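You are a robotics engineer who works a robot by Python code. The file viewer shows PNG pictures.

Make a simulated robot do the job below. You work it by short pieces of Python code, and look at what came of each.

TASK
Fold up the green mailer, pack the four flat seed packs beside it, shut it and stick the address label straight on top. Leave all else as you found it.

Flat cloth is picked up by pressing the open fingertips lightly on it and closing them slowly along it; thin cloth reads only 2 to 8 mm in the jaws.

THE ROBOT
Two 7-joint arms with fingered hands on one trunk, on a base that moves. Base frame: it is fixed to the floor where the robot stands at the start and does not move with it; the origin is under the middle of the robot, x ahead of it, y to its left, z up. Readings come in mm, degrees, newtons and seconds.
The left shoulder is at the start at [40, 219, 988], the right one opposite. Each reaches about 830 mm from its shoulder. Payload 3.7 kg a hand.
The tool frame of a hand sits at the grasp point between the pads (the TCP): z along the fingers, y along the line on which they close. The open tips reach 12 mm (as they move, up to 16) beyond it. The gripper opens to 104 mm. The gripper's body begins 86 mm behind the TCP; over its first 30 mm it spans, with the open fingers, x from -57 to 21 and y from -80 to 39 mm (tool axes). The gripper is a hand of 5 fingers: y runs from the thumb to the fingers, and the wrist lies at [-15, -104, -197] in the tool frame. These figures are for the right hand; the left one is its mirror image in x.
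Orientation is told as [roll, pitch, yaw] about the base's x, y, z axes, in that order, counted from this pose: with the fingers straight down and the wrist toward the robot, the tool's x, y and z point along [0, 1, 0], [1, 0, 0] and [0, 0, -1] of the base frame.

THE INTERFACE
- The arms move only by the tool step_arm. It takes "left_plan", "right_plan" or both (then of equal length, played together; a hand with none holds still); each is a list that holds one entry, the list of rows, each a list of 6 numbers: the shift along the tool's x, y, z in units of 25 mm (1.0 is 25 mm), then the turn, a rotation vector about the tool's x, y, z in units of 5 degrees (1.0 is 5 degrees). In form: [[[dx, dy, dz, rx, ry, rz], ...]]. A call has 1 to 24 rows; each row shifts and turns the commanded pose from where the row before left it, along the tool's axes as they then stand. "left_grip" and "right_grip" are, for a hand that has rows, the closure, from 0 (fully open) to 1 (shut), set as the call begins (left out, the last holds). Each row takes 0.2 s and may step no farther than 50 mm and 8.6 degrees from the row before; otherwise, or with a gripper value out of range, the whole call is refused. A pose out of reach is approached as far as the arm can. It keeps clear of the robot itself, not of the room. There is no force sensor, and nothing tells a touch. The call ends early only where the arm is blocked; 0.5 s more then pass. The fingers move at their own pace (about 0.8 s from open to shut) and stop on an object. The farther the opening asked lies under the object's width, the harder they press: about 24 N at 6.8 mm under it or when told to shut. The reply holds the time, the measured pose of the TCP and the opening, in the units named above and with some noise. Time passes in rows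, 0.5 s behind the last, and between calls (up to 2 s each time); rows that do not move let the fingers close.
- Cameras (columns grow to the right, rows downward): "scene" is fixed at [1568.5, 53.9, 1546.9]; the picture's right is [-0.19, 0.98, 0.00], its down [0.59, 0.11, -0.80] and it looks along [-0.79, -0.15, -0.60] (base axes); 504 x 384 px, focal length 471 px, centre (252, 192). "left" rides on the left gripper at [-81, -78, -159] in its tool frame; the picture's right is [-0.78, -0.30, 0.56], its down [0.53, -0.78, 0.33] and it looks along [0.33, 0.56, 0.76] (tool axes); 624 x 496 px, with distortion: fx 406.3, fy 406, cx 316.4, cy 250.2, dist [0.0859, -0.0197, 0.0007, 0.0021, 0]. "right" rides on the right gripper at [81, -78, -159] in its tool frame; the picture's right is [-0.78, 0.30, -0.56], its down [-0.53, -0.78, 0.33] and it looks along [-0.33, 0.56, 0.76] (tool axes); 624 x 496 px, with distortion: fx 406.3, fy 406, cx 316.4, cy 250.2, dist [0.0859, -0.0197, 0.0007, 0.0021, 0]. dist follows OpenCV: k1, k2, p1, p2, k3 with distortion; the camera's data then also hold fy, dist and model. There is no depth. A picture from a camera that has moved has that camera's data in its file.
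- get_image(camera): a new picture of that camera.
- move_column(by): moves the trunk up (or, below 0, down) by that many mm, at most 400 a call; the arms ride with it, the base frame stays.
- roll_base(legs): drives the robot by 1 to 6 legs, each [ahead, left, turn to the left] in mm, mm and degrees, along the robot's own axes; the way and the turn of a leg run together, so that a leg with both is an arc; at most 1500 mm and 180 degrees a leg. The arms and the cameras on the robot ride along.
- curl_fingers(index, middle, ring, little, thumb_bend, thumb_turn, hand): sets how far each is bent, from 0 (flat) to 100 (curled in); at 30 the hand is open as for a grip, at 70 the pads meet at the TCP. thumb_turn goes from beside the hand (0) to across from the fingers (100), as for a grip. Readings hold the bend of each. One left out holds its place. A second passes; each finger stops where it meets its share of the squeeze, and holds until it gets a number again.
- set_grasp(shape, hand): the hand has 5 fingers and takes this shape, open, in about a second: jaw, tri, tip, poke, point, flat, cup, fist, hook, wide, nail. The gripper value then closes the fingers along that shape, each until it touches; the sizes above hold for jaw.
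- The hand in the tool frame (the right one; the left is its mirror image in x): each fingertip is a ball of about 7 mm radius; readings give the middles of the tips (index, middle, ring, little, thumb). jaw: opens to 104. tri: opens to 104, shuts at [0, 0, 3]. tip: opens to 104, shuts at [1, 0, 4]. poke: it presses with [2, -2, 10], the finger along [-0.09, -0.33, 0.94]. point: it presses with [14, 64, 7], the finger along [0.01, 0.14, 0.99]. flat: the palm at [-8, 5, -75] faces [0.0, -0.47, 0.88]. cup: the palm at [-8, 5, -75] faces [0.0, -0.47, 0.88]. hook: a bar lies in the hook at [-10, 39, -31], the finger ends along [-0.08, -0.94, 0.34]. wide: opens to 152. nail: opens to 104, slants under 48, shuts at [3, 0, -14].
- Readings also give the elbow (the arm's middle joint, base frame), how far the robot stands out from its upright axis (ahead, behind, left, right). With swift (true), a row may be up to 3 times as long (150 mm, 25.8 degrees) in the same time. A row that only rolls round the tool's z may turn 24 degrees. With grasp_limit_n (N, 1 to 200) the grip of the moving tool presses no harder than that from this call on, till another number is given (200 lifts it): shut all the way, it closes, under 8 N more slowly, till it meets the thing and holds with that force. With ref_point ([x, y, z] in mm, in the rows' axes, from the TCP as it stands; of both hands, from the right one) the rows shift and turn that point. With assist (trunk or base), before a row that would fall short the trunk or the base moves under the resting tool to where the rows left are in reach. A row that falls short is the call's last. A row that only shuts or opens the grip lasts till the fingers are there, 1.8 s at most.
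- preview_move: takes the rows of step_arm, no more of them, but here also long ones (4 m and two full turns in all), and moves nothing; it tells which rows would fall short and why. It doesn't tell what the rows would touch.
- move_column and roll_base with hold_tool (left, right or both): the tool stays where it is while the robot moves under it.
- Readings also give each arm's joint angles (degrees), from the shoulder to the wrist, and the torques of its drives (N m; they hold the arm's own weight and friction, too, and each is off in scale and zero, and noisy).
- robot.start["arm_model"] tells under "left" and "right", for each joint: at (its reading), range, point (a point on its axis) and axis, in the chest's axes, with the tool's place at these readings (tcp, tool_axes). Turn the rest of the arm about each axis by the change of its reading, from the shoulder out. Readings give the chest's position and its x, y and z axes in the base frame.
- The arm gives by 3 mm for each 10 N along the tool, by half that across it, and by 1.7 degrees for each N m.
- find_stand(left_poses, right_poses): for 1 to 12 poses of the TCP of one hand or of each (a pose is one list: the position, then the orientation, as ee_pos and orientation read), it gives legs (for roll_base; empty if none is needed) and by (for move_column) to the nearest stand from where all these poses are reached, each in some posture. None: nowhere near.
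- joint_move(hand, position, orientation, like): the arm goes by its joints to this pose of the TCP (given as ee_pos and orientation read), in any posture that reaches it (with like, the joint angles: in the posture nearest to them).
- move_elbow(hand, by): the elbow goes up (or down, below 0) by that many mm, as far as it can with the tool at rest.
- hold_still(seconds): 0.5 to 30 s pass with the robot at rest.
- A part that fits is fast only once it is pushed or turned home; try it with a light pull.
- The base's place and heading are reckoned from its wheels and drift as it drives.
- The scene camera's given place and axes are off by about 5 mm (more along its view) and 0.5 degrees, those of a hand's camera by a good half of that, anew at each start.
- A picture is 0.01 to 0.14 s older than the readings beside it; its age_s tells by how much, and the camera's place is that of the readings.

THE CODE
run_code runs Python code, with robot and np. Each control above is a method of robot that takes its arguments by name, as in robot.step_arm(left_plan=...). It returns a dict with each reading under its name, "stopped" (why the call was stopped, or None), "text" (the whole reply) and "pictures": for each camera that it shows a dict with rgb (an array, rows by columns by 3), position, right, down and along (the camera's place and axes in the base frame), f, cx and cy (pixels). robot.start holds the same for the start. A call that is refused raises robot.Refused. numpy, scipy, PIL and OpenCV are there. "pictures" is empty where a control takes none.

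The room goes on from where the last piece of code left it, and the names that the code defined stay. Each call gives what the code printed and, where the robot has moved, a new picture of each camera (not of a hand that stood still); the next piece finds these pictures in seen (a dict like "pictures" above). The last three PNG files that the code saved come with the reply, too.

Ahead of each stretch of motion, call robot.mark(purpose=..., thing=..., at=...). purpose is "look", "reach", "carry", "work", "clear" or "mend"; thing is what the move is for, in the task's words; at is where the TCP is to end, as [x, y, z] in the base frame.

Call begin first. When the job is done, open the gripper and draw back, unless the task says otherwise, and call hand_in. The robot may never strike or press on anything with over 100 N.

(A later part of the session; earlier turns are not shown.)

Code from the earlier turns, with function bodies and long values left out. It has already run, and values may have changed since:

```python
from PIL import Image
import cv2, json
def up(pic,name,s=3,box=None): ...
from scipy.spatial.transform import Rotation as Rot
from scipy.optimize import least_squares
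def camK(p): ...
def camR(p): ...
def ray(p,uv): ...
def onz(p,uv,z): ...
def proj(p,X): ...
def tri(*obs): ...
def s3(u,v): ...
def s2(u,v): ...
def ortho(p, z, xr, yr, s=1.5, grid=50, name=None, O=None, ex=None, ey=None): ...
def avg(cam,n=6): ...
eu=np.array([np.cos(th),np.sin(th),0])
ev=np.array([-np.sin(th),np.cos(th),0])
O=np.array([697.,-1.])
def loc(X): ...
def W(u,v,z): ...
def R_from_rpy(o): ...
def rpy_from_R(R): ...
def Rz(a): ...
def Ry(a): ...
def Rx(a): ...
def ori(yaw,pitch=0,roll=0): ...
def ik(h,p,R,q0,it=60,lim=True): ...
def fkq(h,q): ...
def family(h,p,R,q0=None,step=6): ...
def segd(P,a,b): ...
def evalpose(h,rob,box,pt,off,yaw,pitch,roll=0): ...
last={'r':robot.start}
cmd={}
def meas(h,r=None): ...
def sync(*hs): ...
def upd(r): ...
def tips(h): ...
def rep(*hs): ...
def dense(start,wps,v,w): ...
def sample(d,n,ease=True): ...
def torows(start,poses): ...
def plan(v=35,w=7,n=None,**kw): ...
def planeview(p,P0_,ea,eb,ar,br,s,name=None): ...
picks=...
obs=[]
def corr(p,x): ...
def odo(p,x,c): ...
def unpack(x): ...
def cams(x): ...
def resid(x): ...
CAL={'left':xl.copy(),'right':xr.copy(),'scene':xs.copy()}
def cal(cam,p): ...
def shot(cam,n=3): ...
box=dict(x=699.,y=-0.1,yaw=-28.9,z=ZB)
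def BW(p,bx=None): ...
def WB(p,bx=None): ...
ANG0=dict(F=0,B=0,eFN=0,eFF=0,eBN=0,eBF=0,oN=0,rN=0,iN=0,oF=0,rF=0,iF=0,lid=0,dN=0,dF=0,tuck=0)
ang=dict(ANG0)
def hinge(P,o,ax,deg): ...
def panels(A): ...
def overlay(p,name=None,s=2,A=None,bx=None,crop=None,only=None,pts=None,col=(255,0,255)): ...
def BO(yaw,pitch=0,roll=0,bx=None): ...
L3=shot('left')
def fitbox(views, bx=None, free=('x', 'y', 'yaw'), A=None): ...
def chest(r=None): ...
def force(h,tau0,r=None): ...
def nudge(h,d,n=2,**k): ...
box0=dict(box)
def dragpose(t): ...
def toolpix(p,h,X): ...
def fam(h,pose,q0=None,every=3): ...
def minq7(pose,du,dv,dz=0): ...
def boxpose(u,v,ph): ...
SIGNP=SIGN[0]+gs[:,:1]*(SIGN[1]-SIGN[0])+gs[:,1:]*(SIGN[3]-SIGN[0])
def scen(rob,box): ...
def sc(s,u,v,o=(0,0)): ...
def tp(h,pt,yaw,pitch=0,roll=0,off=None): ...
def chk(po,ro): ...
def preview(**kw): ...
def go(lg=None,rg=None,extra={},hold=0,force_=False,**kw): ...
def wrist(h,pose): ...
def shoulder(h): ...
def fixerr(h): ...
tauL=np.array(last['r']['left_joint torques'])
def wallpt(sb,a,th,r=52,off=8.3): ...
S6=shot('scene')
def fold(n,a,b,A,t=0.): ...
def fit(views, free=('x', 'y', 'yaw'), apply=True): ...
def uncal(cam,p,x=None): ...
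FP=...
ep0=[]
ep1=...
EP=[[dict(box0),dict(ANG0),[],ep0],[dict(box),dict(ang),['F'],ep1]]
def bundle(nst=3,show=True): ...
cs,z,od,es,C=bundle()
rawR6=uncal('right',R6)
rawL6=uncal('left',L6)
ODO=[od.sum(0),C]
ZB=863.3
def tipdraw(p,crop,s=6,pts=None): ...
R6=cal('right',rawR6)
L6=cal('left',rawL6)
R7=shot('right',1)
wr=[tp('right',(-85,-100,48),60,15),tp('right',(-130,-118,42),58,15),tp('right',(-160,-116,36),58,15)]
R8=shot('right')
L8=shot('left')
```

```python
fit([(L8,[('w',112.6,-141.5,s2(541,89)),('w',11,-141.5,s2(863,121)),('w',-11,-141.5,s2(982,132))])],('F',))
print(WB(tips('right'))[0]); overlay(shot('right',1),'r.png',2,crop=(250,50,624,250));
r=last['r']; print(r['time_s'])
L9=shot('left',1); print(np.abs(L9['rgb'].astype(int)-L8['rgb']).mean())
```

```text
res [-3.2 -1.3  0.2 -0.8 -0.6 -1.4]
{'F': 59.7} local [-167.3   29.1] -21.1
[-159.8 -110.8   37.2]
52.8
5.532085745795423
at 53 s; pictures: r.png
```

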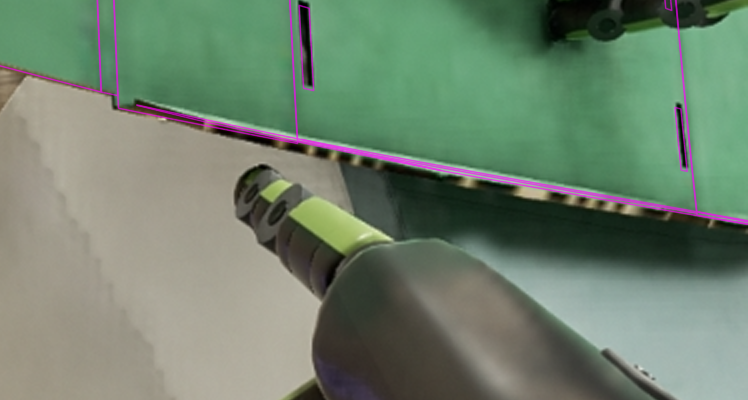

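```python
pl=cmd['left'][0]; db=Rz(box['yaw'])@[0,38,0]; Rl=Rz(-12)@cmd['left'][1]
wr=[tp('right',wallpt(-1,-125,52,54,12),58,15),tp('right',wallpt(-1,-75,56,54,11),60,15),tp('right',wallpt(-1,-45,62,54),62,15)]
sw=[tp('right',wallpt(-1,-45,th,54),62,15+max(0,th-100)*.1) for th in (85,110,132,151)]
preview(right=wr+sw,v=16)
robot.mark(purpose='reach',thing='green mailer',at=list(wr[-1][0]))
go(left=[(pl+db*.15+[0,0,10],None),(pl+db*.85+[0,0,10],Rl),(pl+db+[0,0,.5],Rl)],right=wr,v={'left':12,'right':22}); rep('left'); print(WB(tips('left')),force('left',tauL))
robot.mark(purpose='work',thing='green mailer',at=list(sw[-1][0]))
go(right=sw,v=16); rep('right'); print(WB(tips('right'))[0])
ang['F']=151; R7=shot('right',1); L7=shot('left',1); overlay(R7,'r.png',2); overlay(L7,'l.png',2);
```

```text
rows 14 ['every row is in reach']
left P [608.1 107.4 875. ] err [-1.7 -5.   5.6] [-1.   0.6 -0.1] gap 0.0 bend [71.0, 71.0, 71.0, 71.0, 74.0, 100.0] 
   q [76.4, 18.3, -90.5, 58.0, 101.6, -45.4, -33.0] elbow [508.6, 476.8, 1131.0]
t 55.3 chest [68.2, 378.2, 1200.7] base [66.9, 381.3, -29.1]
[[24.7 28.6  7.7]
 [35.  41.3  8.4]
 [48.3 51.9 12.2]
 [58.7 61.6 23.2]
 [26.6 36.5 10.6]] [-2.7 -4.1 11.2]
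right P [417.6  88.7 910.5] err [-0.6 -0.4  4.6] [ 0.5 -1.7 -0.2] gap 136.3 bend [5.0, 100.0, 100.0, 100.0, 30.0, 97.0] 
   q [87.2, 34.5, -99.6, 103.6, -104.7, 63.6, -148.2] elbow [155.1, -103.4, 1184.9]
t 57.4 chest [65.0, 379.7, 1201.3] base [66.8, 381.3, -29.2]
[-48.9 -37.3  34.8]
at 57 s; pictures: scene, right, left, r.png, l.png
```

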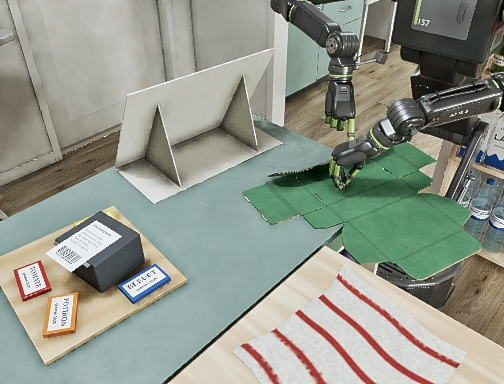

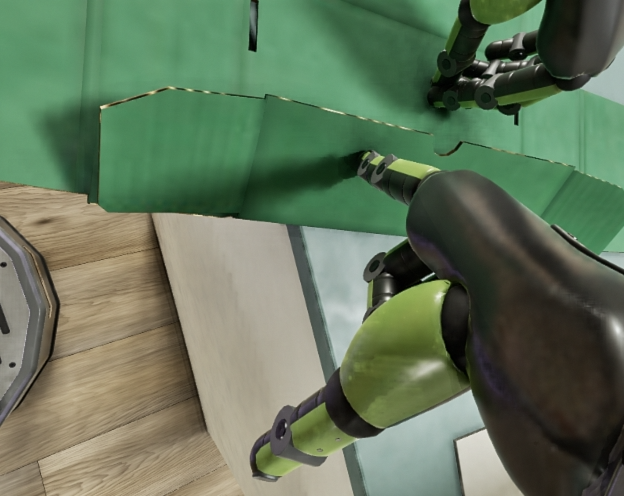

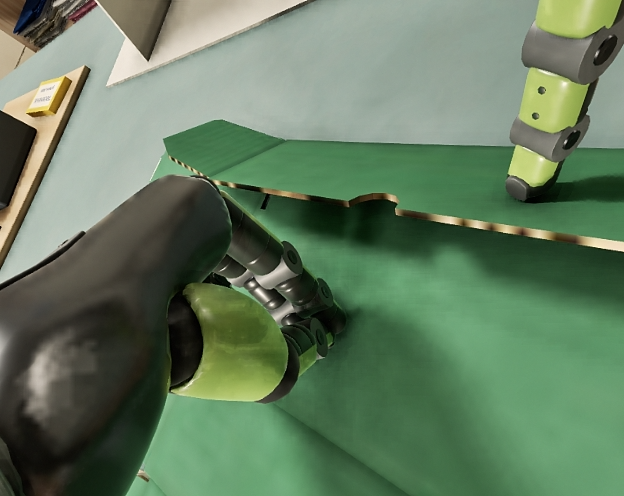

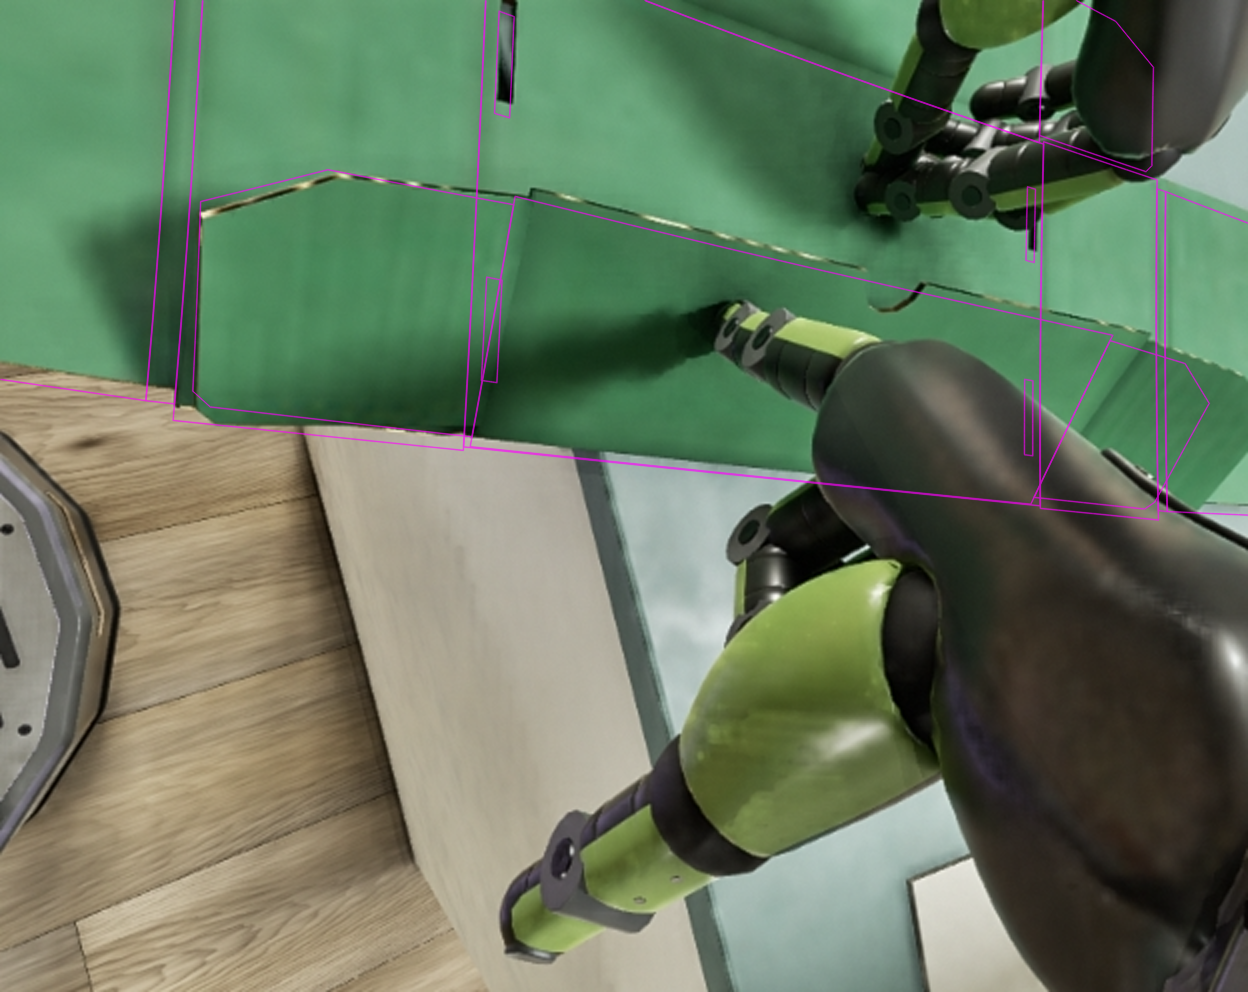

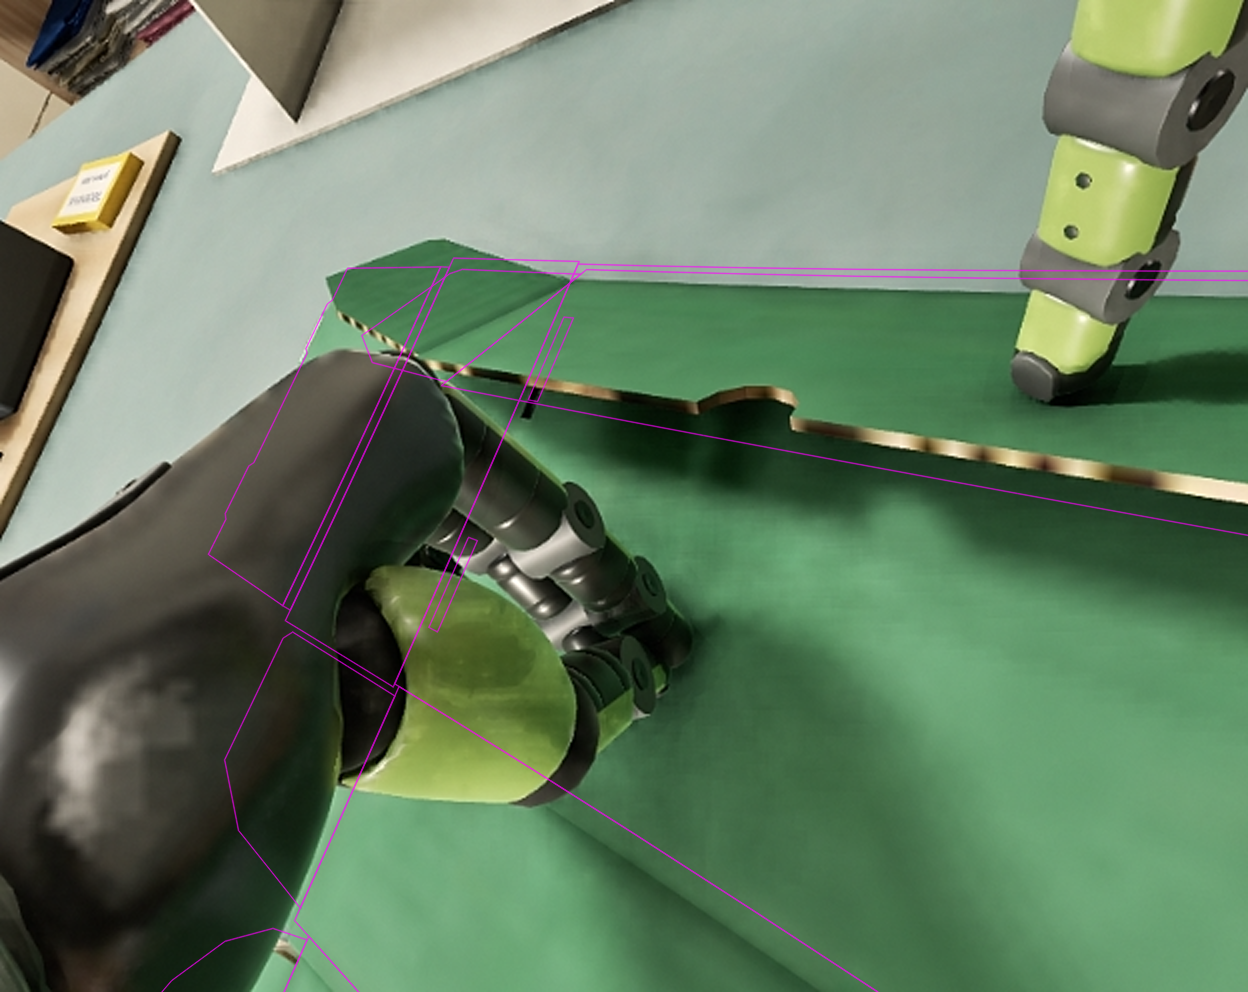

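```python
fit([(R7,[('base',-108.7,24,s2(506,102)),('o',-184.3,-74.5,s2(178,406)),('w',-112.6,-141.5,s2(531,191)),('w',11,-141.5,s2(925,285)),('w',112.6,-141.5,s2(1150,334)),('e',-180.8,-124,s2(202,214)),('e',-177,-76.5,s2(217,424))]),
     (L7,[('base',108.7,-24,s2(526,417)),('w',11,-141.5,s2(698,408)),('w',-11,-141.5,s2(792,424)),('e',180.8,-124,s2(327,278))])],('x','y','yaw','F','eFN','eFF'))
tauR=np.array(last['r']['right_joint torques']); print(last['r']['time_s'])
wr=[tp('right',wallpt(-1,-48,115,54),62,16),tp('right',(-80,-102,50),60,15),tp('right',(-130,-118,42),58,15),tp('right',(-160,-114,37),58,15)]
robot.mark(purpose='reach',thing='green mailer',at=list(wr[-1][0]))
go(right=wr,v=25); rep('right')
R8=shot('right'); L8=shot('left'); ang.update(F=80,eFN=0,eFF=0); overlay(R8,'r.png',2); overlay(L8,'l.png',2);
```

```text
res [-0.9 -0.4  0.5 -0.4 -0.3 -0.4 -2.5 -0.9 -2.7 -0.8  1.3  0.9  0.2 -1.5 -0.6 -1.2  0.3 -0.8  0.2 -1.6 -1.1  0.3]
{'x': 568.4, 'y': 107.7, 'yaw': -49.6, 'F': 141.1, 'eFN': -11.4, 'eFF': -13.2} local [-165.    33.3] -20.8
57.4
right P [282.2 131.4 901.4] err [ 0.6  0.4 -0.6] [-0.2 -0.2  0.2] gap 143.0 bend [1.0, 100.0, 100.0, 100.0, 30.0, 97.0] 
   q [82.6, 48.8, -103.0, 137.6, -126.1, 68.8, -122.0] elbow [78.3, -134.6, 1170.5]
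t 59.6 chest [68.2, 380.6, 1202.1] base [66.9, 381.3, -29.1]
at 60 s; pictures: scene, right, r.png, l.png
```

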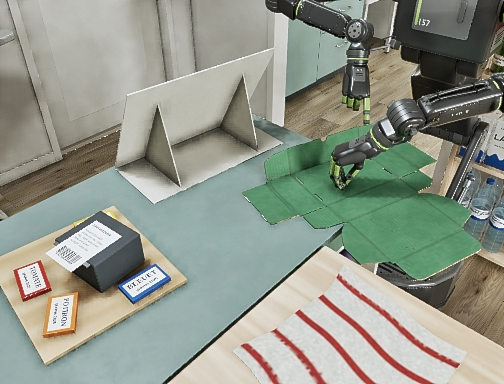

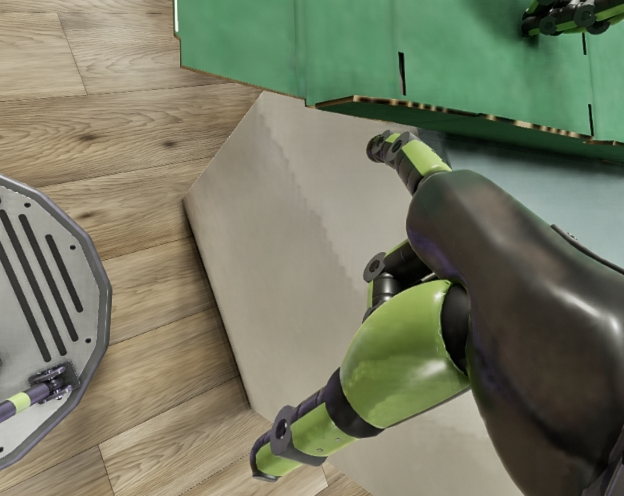

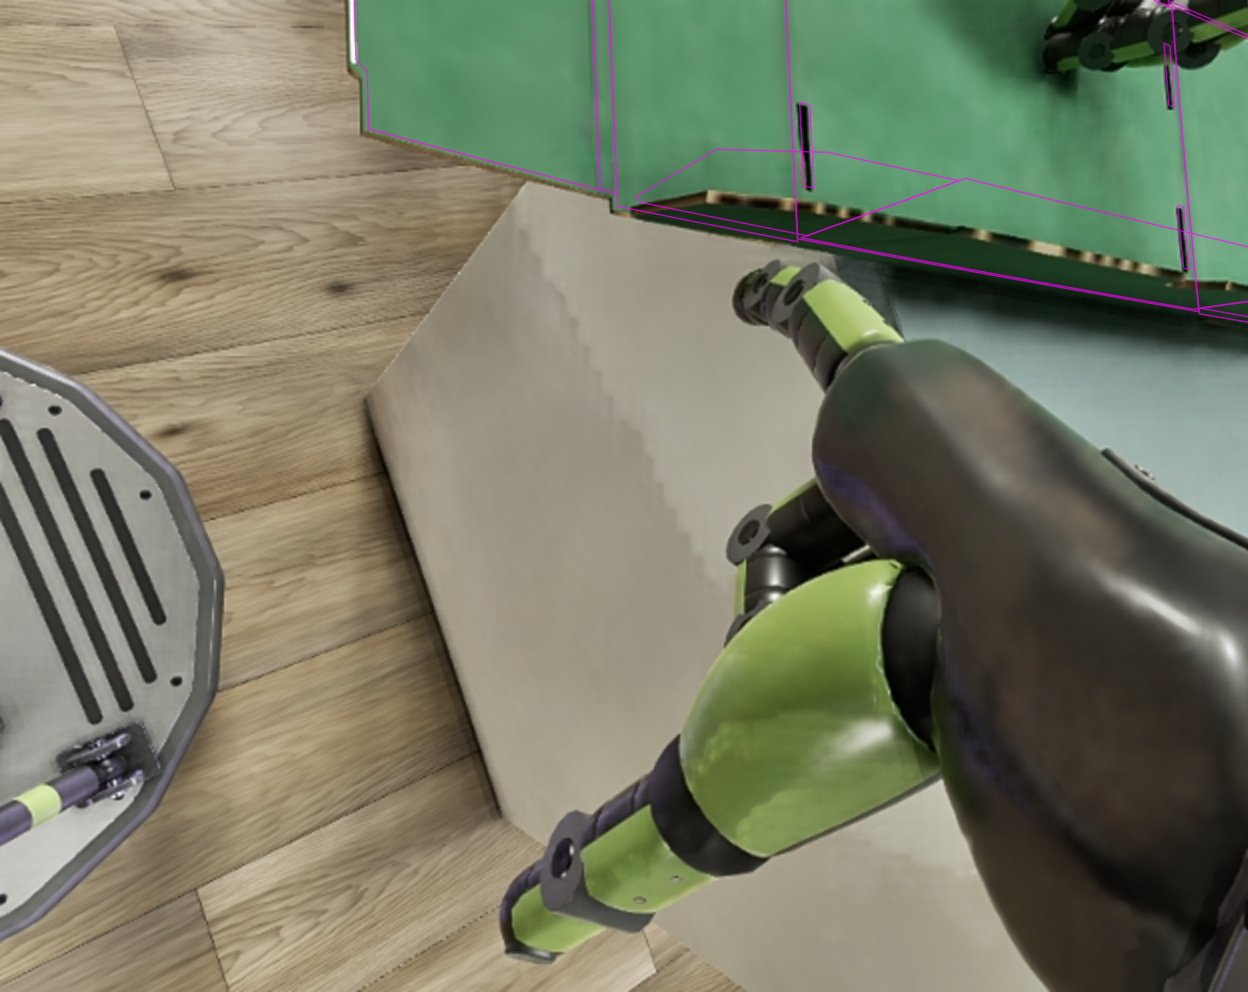

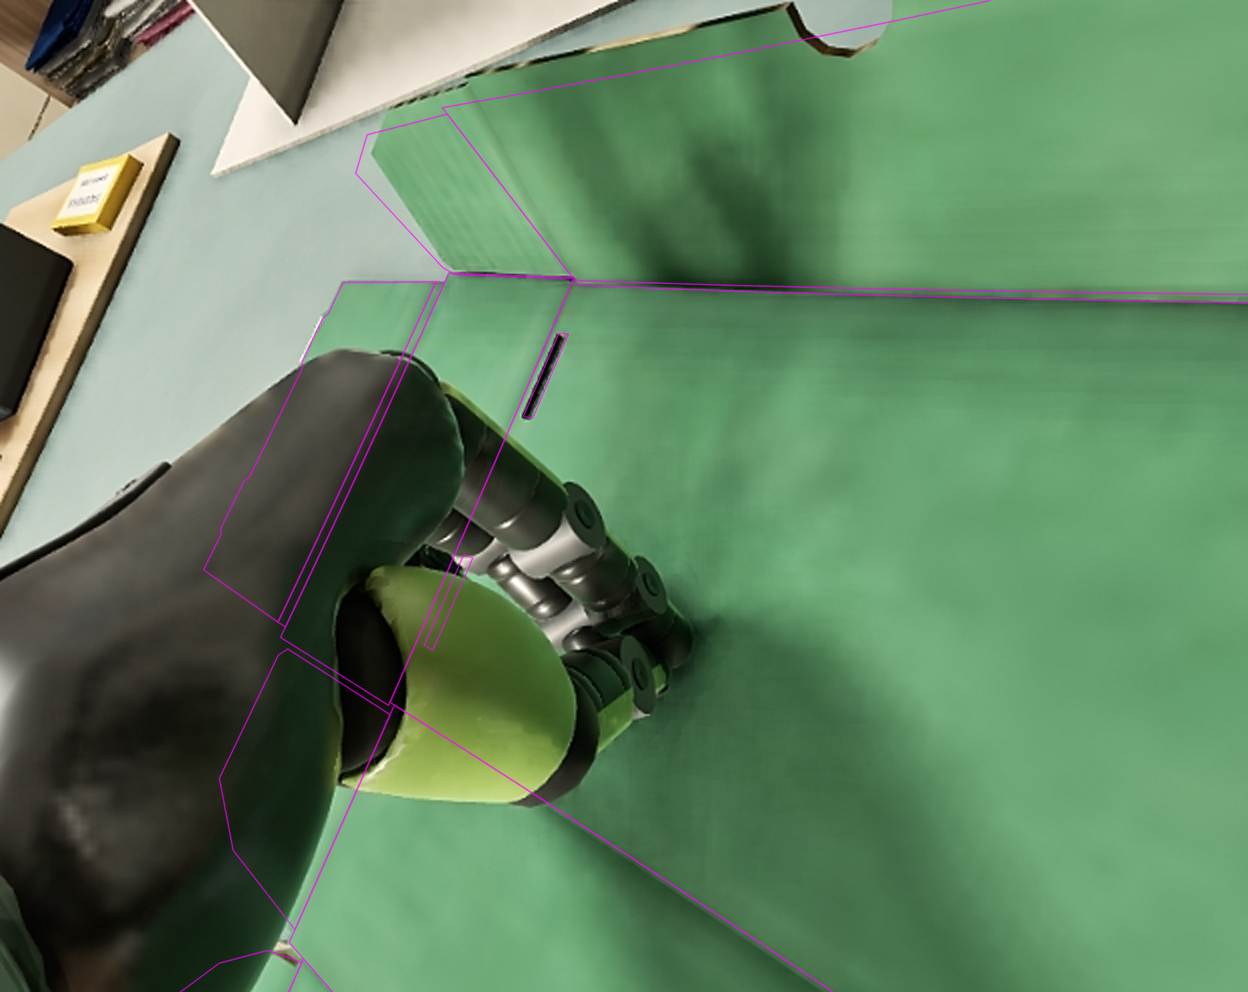

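```python
fit([(R8,[('base',-108.7,-38.8,s2(805,147)),('o',-256.8,-67.8,s2(363,132)),('w',-112.6,-141.5,s2(958,230)),('w',-11,-141.5,s2(1184,273)),('e',-180.8,-124,s2(708,196))]),
     (L8,[('base',108.7,-38.8,s2(544,376)),('w',112.6,-141.5,s2(468,76)),('w',11,-141.5,s2(789,5)),('e',180.8,-124,s2(372,153))])],('x','y','yaw','F','eFN','eFF'))
print(last['r']['right_joint torques'],tauR, last['r']['time_s'])
```

```text
res [ 0.3 -1.   1.4  0.4 -0.2 -1.2  0.7  0.4  1.4  0.1  1.1  0.   0.2  0.6  1.8 -0.3  0.5  0.5]
{'x': 568.0, 'y': 108.1, 'yaw': -49.5, 'F': 70.5, 'eFN': -1.1, 'eFF': -0.3} local [-165.6   33.4] -20.7
[10.79, 1.09, 5.4, 0.3, -0.21, -0.3, -0.25] [10.8 -3.4  5.3 -0.5 -0.4 -1.4 -0.1] 59.6
at 60 s; pictures: none, as the robot has not moved
```

```python
def earpt(sa,sb,psi,thw,rho=48,r=38,off=8.3):
    A={**ang,('F' if sb<0 else 'B'):thw,'e'+('F' if sb<0 else 'B')+('N' if sa<0 else 'F'):psi}
    return fold('e',sa*(112.6+rho),sb*(73.5+r),A,-1.2-off)
sw=[tp('right',earpt(-1,-1,psi,th),y,15) for psi,th,y in [(0,71,57),(25,73,54),(50,74,49),(75,72,43),(100,69,37),(120,67,33),(134,66,30)]]
print([earpt(-1,-1,p,70).round() for p in (0,50,100,134)])
robot.mark(purpose='work',thing='green mailer',at=list(sw[-1][0]))
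go(right=sw,v=16); rep('right'); print(WB(tips('right'))[0])
ang.update(F=66,eFN=134); R7=shot('right',1); overlay(R7,'r.png',2); overlay(shot('scene',2),'s.png',5,crop=(220,60,490,300));
```

```text
[array([-161.,  -94.,   32.]), array([-150.,  -57.,   45.]), array([-112.,  -41.,   51.]), array([-85., -49.,  48.])]
right P [376.5 163.6 914.8] err [ 0.3  1.4 -0.1] [-0.  -0.3  0.6] gap 137.1 bend [6.0, 100.0, 100.0, 100.0, 30.0, 97.0] 
   q [81.8, 29.3, -95.6, 121.6, -123.5, 83.1, -94.8] elbow [175.3, -83.4, 1161.3]
t 62.6 chest [68.8, 380.7, 1200.7] base [66.9, 381.3, -29.1]
[-88.5 -58.7  46.4]
at 65 s; pictures: scene, right, r.png, s.png
```

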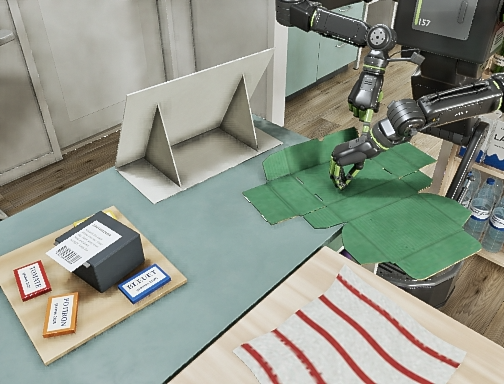

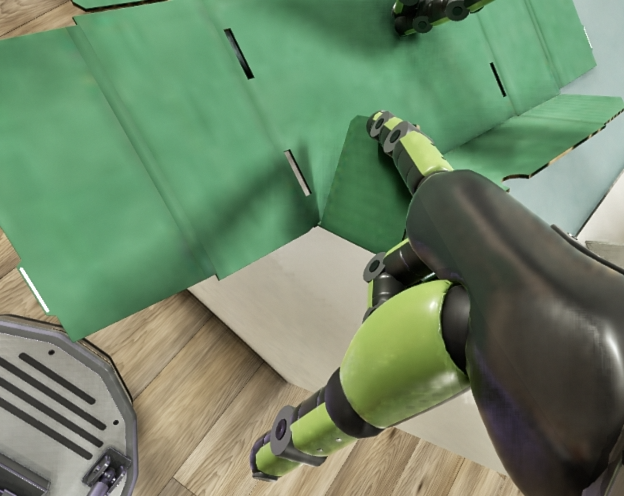

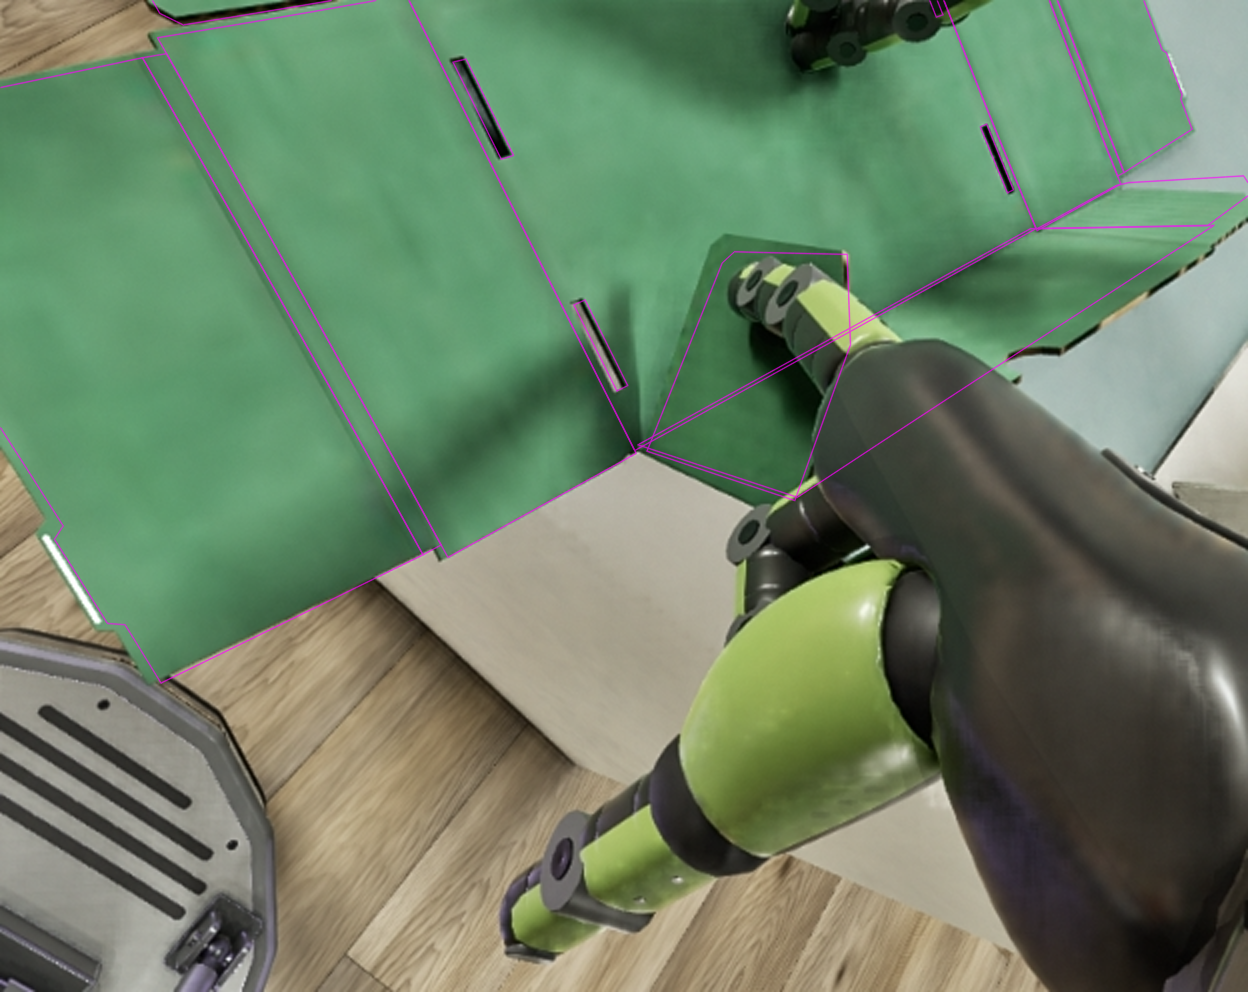

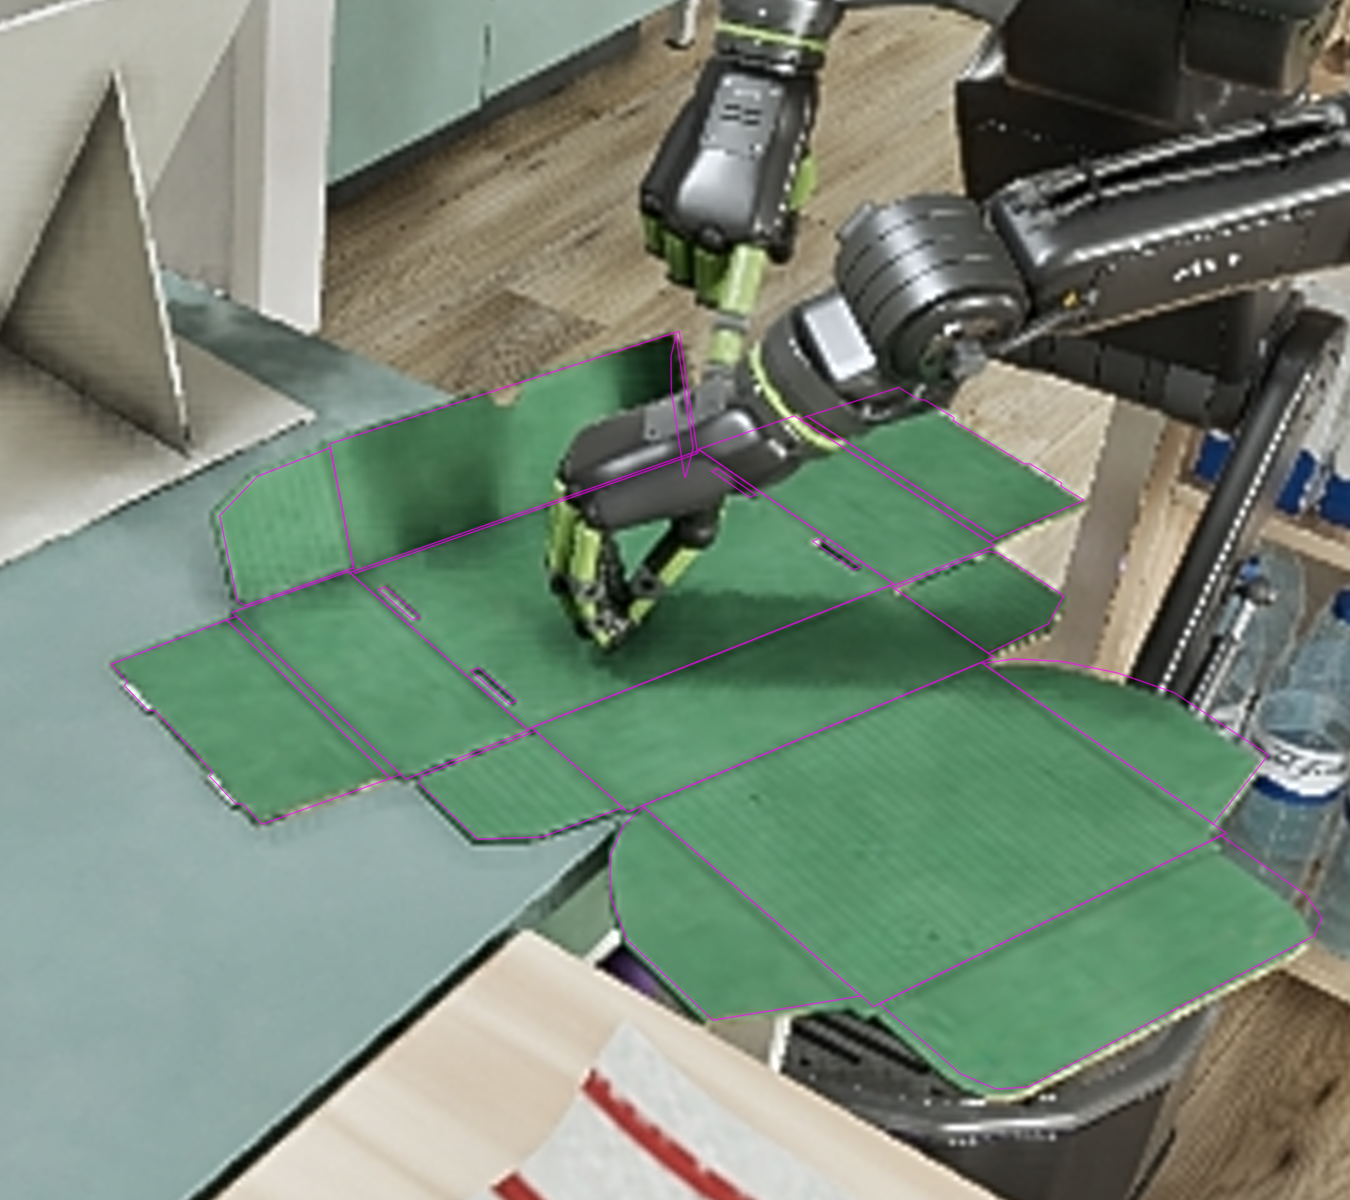

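```python
fit([(R7,[('base',-108.7,38.8,s2(481,109)),('base',-108.7,-38.8,s2(599,346)),('base',108.7,-38.8,s2(998,159)),('w',112.6,-141.5,s2(1210,252)),('w',11,-141.5,s2(1062,351)),('e',-180.8,-124,s2(846,253)),('e',-180.8,-80,s2(724,236))])],('x','y','yaw','F','eFN'))
MCP=np.array([[13,16,-68],[-9,17,-69],[-29,14,-70],[-48,6,-72.]])
TIPS={0:[[10.4,96,-24],[-10,100,-24],[-30,95,-25],[-50,80,-35],[0,-83,-14]],15:[[6,83,-14],[-11,83,-13],[-28,82,-16],[-44,75,-33],[0,-72,-4]],30:[[6,58,3],[-11,59,4],[-28,60,0],[-43,57,-19],[0,-60,2]],
      50:[[6,32,7],[-11,32,7],[-28,33,3],[-42,33,-13],[0,-33,6]],70:[[6,7,4],[-11,7,4],[-27,8,0],[-42,10,-12],[0,-8,3]],85:[[5,-12,-25],[-10,-12,-25],[-25,-14,-28],[-36,-10,-28],[0,-5,-10]],100:[[6,-7,-56],[-9,-7,-57],[-26,-9,-63],[-33,-19,-53],[0,-5,-20]]}
TK=sorted(TIPS); TA=np.array([TIPS[k] for k in TK],float)
def handspheres(h,bend):
    S_=[]
    def cap(a,b,r,nm,r2=None):
        a,b=np.array(a,float),np.array(b,float); n=max(2,int(np.linalg.norm(b-a)/6)+1)
        for t in np.linspace(0,1,n): S_.append((a+t*(b-a),r+t*((r2 or r)-r),nm))
    for i in range(5):
        tip=np.array([np.interp(bend[i],TK,TA[:,i,k]) for k in range(3)])
        if i<4:
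            m=MCP[i]; Lf=[93,96,93,79][i]; d=tip-m; c=np.linalg.norm(d); e=d/c; nrm=np.array([0,e[2],-e[1]]); nrm/=np.linalg.norm(nrm)
            sag=np.sqrt(max(Lf*Lf-c*c,0))*(.37 if c>60 else .42); pip=m+d*(.46 if c>60 else .3)+nrm*sag; dip=m+d*(.8 if c>60 else 1.0)+nrm*sag*(.6 if c>60 else .55)
            nm=['index','middle','ring','little'][i]; cap(m,pip,10.5,nm+'1',9.5); cap(pip,dip,9.5,nm+'2',8.5); cap(dip,tip,8,nm+'3',7)
        else:
            m=np.array([8,-42,-92.]); k=m+(tip-m)*.45+[0,-8,0]; cap(m,k,17,'thumb1',12); cap(k,tip,10,'thumb2',8)
    for x in(6,-17,-42): cap((x,12,-76),(x*.8-4,-45,-118),16,'palm',19)
    cap((-15,-50,-128),(-15,-90,-178),33,'cuff'); cap((-15,-104,-197),(-15,-105,-198),52,'wrist'); cap((86,-86,-170),(86,-85,-169),25,'cam'); cap((20,-75,-160),(80,-90,-172),12,'bracket')
    P=np.array([s[0] for s in S_])*([1,1,1] if h=='right' else [-1,1,1]); return P,np.array([s[1] for s in S_]),np.array([s[2] for s in S_])
from matplotlib.path import Path as MPath
_flat={k:P[:,:2] for k,P in panels(ANG0).items() if not k.startswith('slot')}
def _cloud(P):
    g=np.array([[x,y] for x in np.arange(P[:,0].min(),P[:,0].max(),5) for y in np.arange(P[:,1].min(),P[:,1].max(),5)]); g=g[MPath(P).contains_points(g)]
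    return np.vstack([g]+[np.linspace(P[i],P[(i+1)%len(P)],int(np.linalg.norm(P[i]-P[(i+1)%len(P)])/3)+2) for i in range(len(P))])
_cl={k:_cloud(P) for k,P in _flat.items()}
def clouds(A):
    out={}
    for k,P in panels(A).items():
        if k in _flat:
            M=np.linalg.lstsq(np.c_[_flat[k],np.ones(len(P))],P,rcond=None)[0]; n=np.cross(M[0],M[1]); out[k]=np.c_[_cl[k],np.ones(len(_cl[k]))]@M-1.3*n
    return out
from scipy.spatial import cKDTree
def counter_d(X):
    l=np.array([loc(x) for x in X]); du=(-258.5+l[:,1]*0.0545)-l[:,0]; dv=l[:,1]-(126-0.054*l[:,0]); dz=l[:,2]-(ZB-2.6); q=np.c_[du,dv,dz]
    return np.where((q>0).any(1),np.linalg.norm(np.maximum(q,0),axis=1),q.max(1))
def clear(h,pose,bend,A=None,other=None,thr=12):
    P,r,nm=handspheres(h,bend); X=pose[0]+P@pose[1].T; Xb=WB(X); out=[]
    def add(k,d):
        i=np.argmin(d)
        if d[i]<thr: out.append('%s~%s %.0f'%(nm[i],k,d[i]))
    for k,c in clouds(A or ang).items(): add(k,cKDTree(c).query(Xb)[0]-r-1.3)
    add('counter',counter_d(X)-r); add('sign',cKDTree(SIGNP).query(np.array([loc(x) for x in X]))[0]-r-15)
    if other is not None:
        P2,r2,nm2=handspheres('left' if h=='right' else 'right',other[1]); X2=other[0][0]+P2@other[0][1].T
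        D=np.linalg.norm(X[:,None]-X2[None],axis=2)-r[:,None]-r2[None]; i,j=np.unravel_index(D.argmin(),D.shape)
        if D[i,j]<thr+20: out.append('%s~other %s %.0f'%(nm[i],nm2[j],D[i,j]))
    return out
def drawhand(im,p,h,pose,bend,s):
    P,r,nm=handspheres(h,bend); X=pose[0]+P@pose[1].T
    for x,rr in zip(X,r):
        d=(x-p['position'])@p['along']
        if d>40: u=(proj(p,x)[0]+.5)*s; cv2.circle(im,(int(u[0]),int(u[1])),int(rr*p['f']/d*s),(255,255,0),1,cv2.LINE_AA)
    return im
S7=shot('scene'); im=overlay(S7,None,6,only=[])
for h in('left','right'): drawhand(im,S7,h,meas(h),last['r'][h+'_bend'],6)
Image.fromarray(im[10*6:210*6,280*6:470*6]).save('s.png')
STK=[0,100,100,100,30]; SHUT=[70]*5
hold=(BW([-15,-20,10]),BO(75,-18)); A={**ang,'F':70,'eFN':63}
lw=[(0,-88,-35,-42),(20,-88,-37,-36),(45,-84,-42,-22),(70,-76,-47,-8),(95,-66,-52,4),(118,-58,-55,12),(138,-55,-55,17)]
for th,a,y,p in lw:
    A['B']=th; print(th,clear('left',tp('left',wallpt(1,a,th,52),y,p),STK,A,(hold,SHUT)),'| R',clear('right',hold,SHUT,A))
```

```text
res [ 2.2 -0.6  1.  -1.5 -0.2  0.   0.  -0.9 -1.9 -0.2 -2.   2.4  0.   1. ]
{'x': 568.3, 'y': 107.5, 'yaw': -49.8, 'F': 59.7, 'eFN': 125.1} local [-165.1   33.1] -21.0
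Traceback (most recent call last):
  File "code48", line 23, in <module>
    from matplotlib.path import Path as MPath
ModuleNotFoundError: No module named 'matplotlib'
at 65 s; pictures: none, as the robot has not moved
```

```python
_flat={k:P[:,:2] for k,P in panels(ANG0).items() if not k.startswith('slot')}
def _cloud(P):
    g=np.array([[x,y] for x in np.arange(P[:,0].min(),P[:,0].max(),5) for y in np.arange(P[:,1].min(),P[:,1].max(),5)]); c=P.astype(np.float32)
    g=g[[cv2.pointPolygonTest(c,(float(x),float(y)),False)>=0 for x,y in g]]
    return np.vstack([g]+[np.linspace(P[i],P[(i+1)%len(P)],int(np.linalg.norm(P[i]-P[(i+1)%len(P)])/3)+2) for i in range(len(P))])
_cl={k:_cloud(P) for k,P in _flat.items()}
def clouds(A):
    out={}
    for k,P in panels(A).items():
        if k in _flat:
            M=np.linalg.lstsq(np.c_[_flat[k],np.ones(len(P))],P,rcond=None)[0]; n=np.cross(M[0],M[1]); out[k]=np.c_[_cl[k],np.ones(len(_cl[k]))]@M-1.3*n
    return out
from scipy.spatial import cKDTree
def locs(X): d=np.array(X,float)-[O[0],O[1],0]; return np.c_[d@eu,d@ev,d[:,2]]
def counter_d(X):
    l=locs(X); du=(-258.5+l[:,1]*0.0545)-l[:,0]; dv=l[:,1]-(126-0.054*l[:,0]); dz=l[:,2]-(ZB-2.6); q=np.c_[du,dv,dz]
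    return np.where((q>0).any(1),np.linalg.norm(np.maximum(q,0),axis=1),q.max(1))
def clear(h,pose,bend,A=None,other=None,thr=12):
    P,r,nm=handspheres(h,bend); X=pose[0]+P@pose[1].T; Xb=WB(X); out=[]
    def add(k,d):
        i=np.argmin(d)
        if d[i]<thr: out.append('%s~%s %.0f'%(nm[i],k,d[i]))
    for k,c in clouds(A or ang).items(): add(k,cKDTree(c).query(Xb)[0]-r-1.3)
    add('counter',counter_d(X)-r); add('sign',cKDTree(SIGNP).query(locs(X))[0]-r-15)
    if other is not None:
        P2,r2,nm2=handspheres('left' if h=='right' else 'right',other[1]); X2=other[0][0]+P2@other[0][1].T
        D=np.linalg.norm(X[:,None]-X2[None],axis=2)-r[:,None]-r2[None]; i,j=np.unravel_index(D.argmin(),D.shape)
        if D[i,j]<thr+20: out.append('%s~other %s %.0f'%(nm[i],nm2[j],D[i,j]))
    return out
def drawhand(im,p,h,pose,bend,s):
    P,r,nm=handspheres(h,bend); X=pose[0]+P@pose[1].T
    for x,rr in zip(X,r):
        d=(x-p['position'])@p['along']
        if d>40: u=(proj(p,x)[0]+.5)*s; cv2.circle(im,(int(u[0]),int(u[1])),int(rr*p['f']/d*s),(255,255,0),1,cv2.LINE_AA)
    return im
S7=shot('scene'); im=overlay(S7,None,6,only=[]); im0=im.copy()
for h in('left','right'): drawhand(im,S7,h,meas(h),last['r'][h+'_bend'],6)
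Image.fromarray(cv2.addWeighted(im,.35,im0,.65,0)[10*6:210*6,280*6:470*6]).save('s.png')
STK=[0,100,100,100,30]; SHUT=[70]*5
hold=(BW([-15,-20,10]),BO(75,-18)); A={**ang,'F':70,'eFN':63}
lw=[(0,-88,-35,-42),(20,-88,-37,-36),(45,-84,-42,-22),(70,-76,-47,-8),(95,-66,-52,4),(118,-58,-55,12),(138,-55,-55,17)]
for th,a,y,p in lw:
    A['B']=th; print(th,clear('left',tp('left',wallpt(1,a,th,52),y,p),STK,A,(hold,SHUT)),'| R',clear('right',hold,SHUT,A))
```

```text
0 ['index2~B -1', 'index2~eBN 0', 'index2~lid 1', 'index2~dN 1'] | R ['thumb2~base -3', 'thumb1~F 4', 'thumb2~counter -1']
20 ['index3~B 0', 'index2~eBN 3', 'index2~lid 3', 'index2~dN 3'] | R ['thumb2~base -3', 'thumb1~F 4', 'thumb2~counter -1']
45 ['index3~B 0', 'index2~eBN 8', 'index2~lid 3', 'index2~dN 4'] | R ['thumb2~base -3', 'thumb1~F 4', 'thumb2~counter -1']
70 ['index3~B 0', 'index2~lid 6'] | R ['thumb2~base -3', 'thumb1~F 4', 'thumb2~counter -1']
95 ['index3~B 0', 'index3~lid 9'] | R ['thumb2~base -3', 'thumb1~F 4', 'thumb2~counter -1']
118 ['index3~B 0', 'index3~lid 11'] | R ['thumb2~base -3', 'thumb1~F 4', 'thumb2~counter -1']
138 ['index3~B 0', 'index3~lid 11'] | R ['thumb2~base -3', 'thumb1~F 4', 'index1~B 9', 'palm~lid -13', 'wrist~tuck -3', 'thumb2~counter -1']
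at 65 s; pictures: s.png
```

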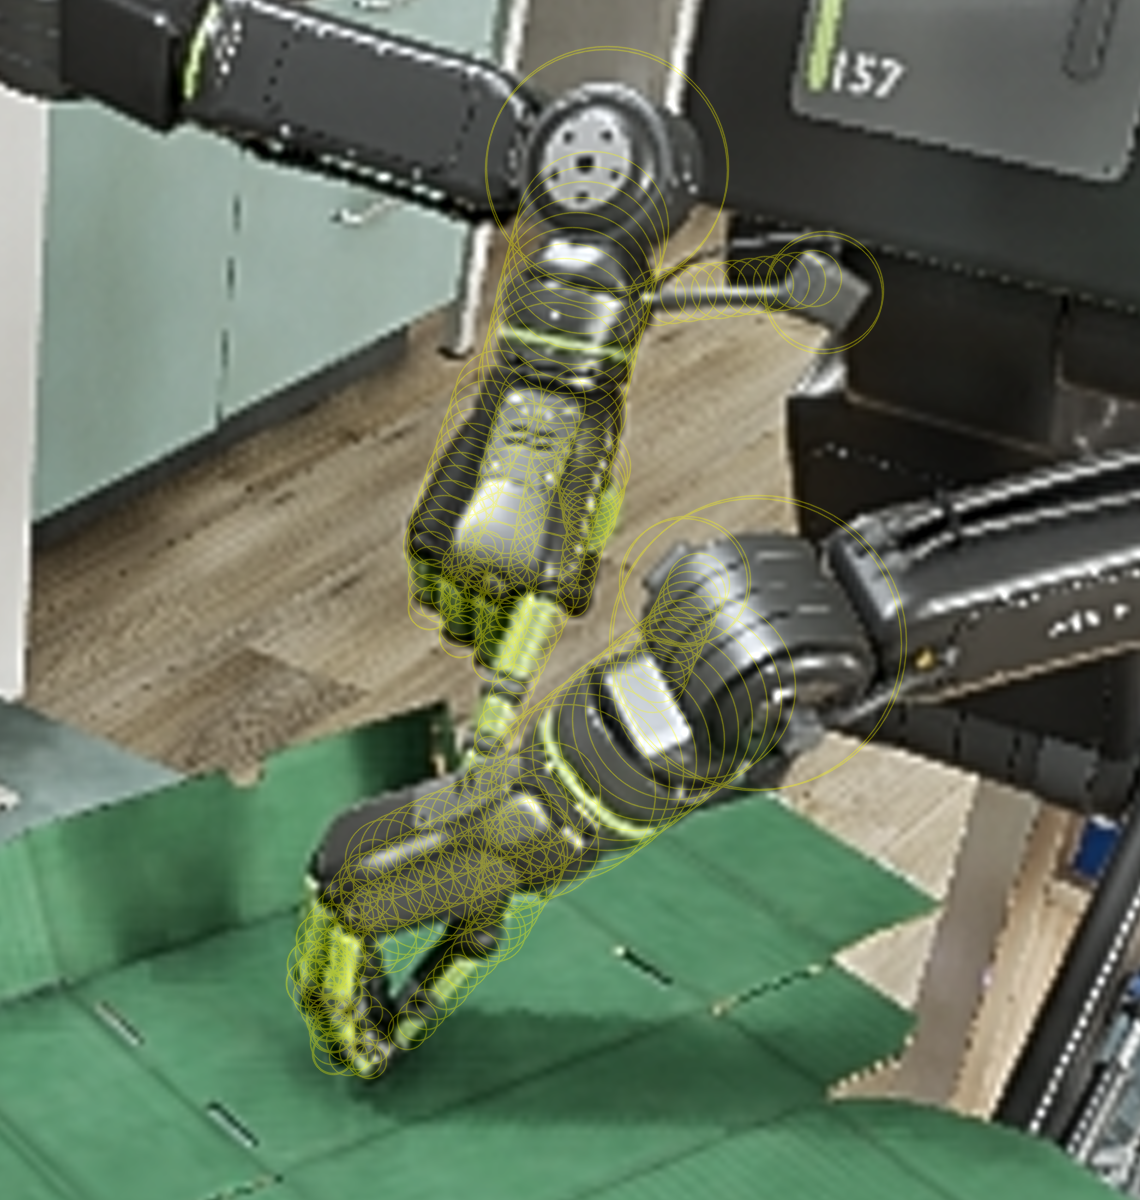

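```python
ang.update(F=70,eFN=63)
w1l=[(BW([20,48,45]),BO(-42,-2)),(BW([-50,130,85]),BO(-40,-10))]
w1r=[tp('right',(-102,-66,80),36,14),tp('right',(-95,-55,150),50,8)]
w2l=[tp('left',(-130,190,75),-37,-25),tp('left',(-198,208,18),-35,-40),tp('left',(-190,195,-22),-35,-42)]
w2r=[(BW([-70,-75,120]),BO(66,-6)),(BW([-22,-22,70]),BO(74,-15))]
ent=[tp('left',(-140,158,-20),-35,-42),tp('left',(-88,123,-16),-35,-42)]
swl=[tp('left',wallpt(1,a,th,52),y,p) for th,a,y,p in lw]
preview(left=w1l+w2l+ent+swl,right=w1r+w2r+[hold],v=36)
for p in w2l+ent: print(clear('left',p,STK,None,(w2r[-1],SHUT)))
print(clear('right',w1r[-1],STK,None,(w1l[-1],SHUT)),clear('right',w2r[0],[50]*5),clear('right',w2r[1],[50]*5))
```

```text
rows 28 ['every row is in reach']
[]
[]
[]
['index3~dN 11']
['index2~B 5', 'index2~eBN 6', 'index2~lid 8', 'index2~dN 8']
[] [] []
at 65 s; pictures: scene, right
```

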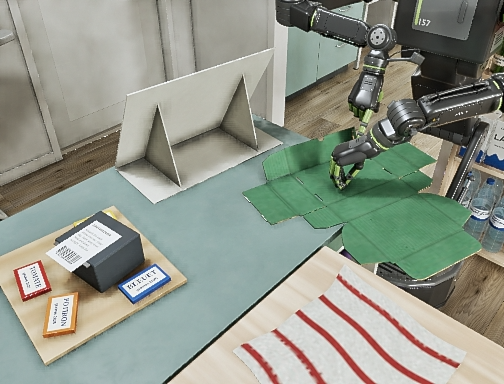

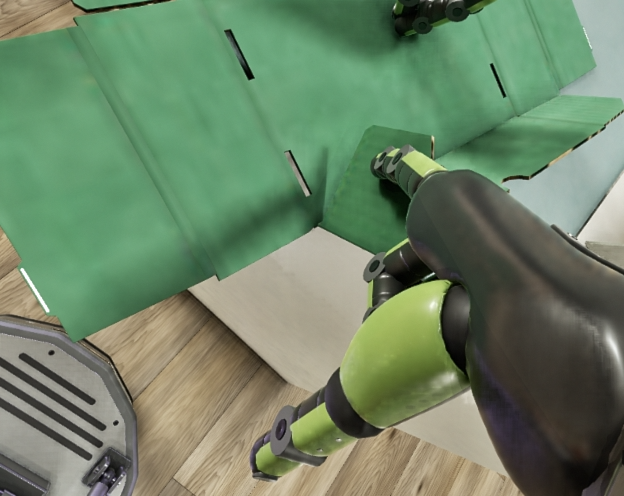

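```python
def plan(v=35,w=7,n=None,delay={},**kw):
    hs=[h for h in('left','right') if kw.get(h)]
    ds={h:dense(cmd[h],kw[h],v[h] if isinstance(v,dict) else v,w) for h in hs}
    n=n or int(np.ceil(max(ds[h][0][-1]+delay.get(h,0) for h in hs)))+1
    while True:
        po={h:[cmd[h]]*delay.get(h,0)+sample(ds[h],n-delay.get(h,0)) for h in hs}; ro={h:torows(cmd[h],po[h]) for h in po}
        if all(np.linalg.norm(x[:3])<1.95 and np.linalg.norm(x[3:])<1.68 for h in ro for x in ro[h]): return po,ro
        n+=1
robot.mark(purpose='clear',thing='green mailer',at=list(w1l[-1][0]))
go(left=w1l,right=[tp('right',(-115,-62,62),34,15)]+w1r,v={'left':35,'right':20},delay={'left':3})
r=upd(robot.curl_fingers(index=0,middle=100,ring=100,little=100,thumb_bend=30,hand='left'))
robot.mark(purpose='reach',thing='green mailer',at=list(w2l[-1][0]))
go(left=w2l,right=w2r,v=32,rg=0.7); rep(); print(last['r']['left_fingertips'],WB(tips('left'))[0])
R7=shot('right'); L7=shot('left'); overlay(R7,'r.png',2); overlay(L7,'l.png',2); overlay(shot('scene',2),'s.png',5,crop=(220,60,490,300));
```

```text
left P [598.1 431.7 753.4] err [-1.7 -2.8 -5.8] [-0.2  0.1  0. ] gap 109.5 bend [24.0, 100.0, 100.0, 100.0, 30.0, 100.0] 
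   q [6.5, 47.3, -24.8, 63.3, 149.0, -59.1, -117.5] elbow [357.3, 731.0, 983.6]
right P [537.8 111.5 933.6] err [0.5 1.4 0.3] [-0.3 -0.   0.1] gap 31.7 bend [58.0, 58.0, 58.0, 58.0, 58.0, 100.0] 
   q [77.6, 34.9, -91.7, 95.6, -113.8, 31.1, -164.4] elbow [148.5, -104.1, 1143.2]
t 72.8 chest [71.2, 381.5, 1200.7] base [66.9, 381.3, -29.1]
[[-9.2, 66.1, 0.4], [10.3, -7.4, -58.5], [25.4, -8.6, -63.2], [36.2, -9.9, -66.4], [11.1, -57.7, 0.9]] [-193.2  196.4  -65.8]
at 73 s; pictures: scene, right, left, r.png, l.png, s.png
```

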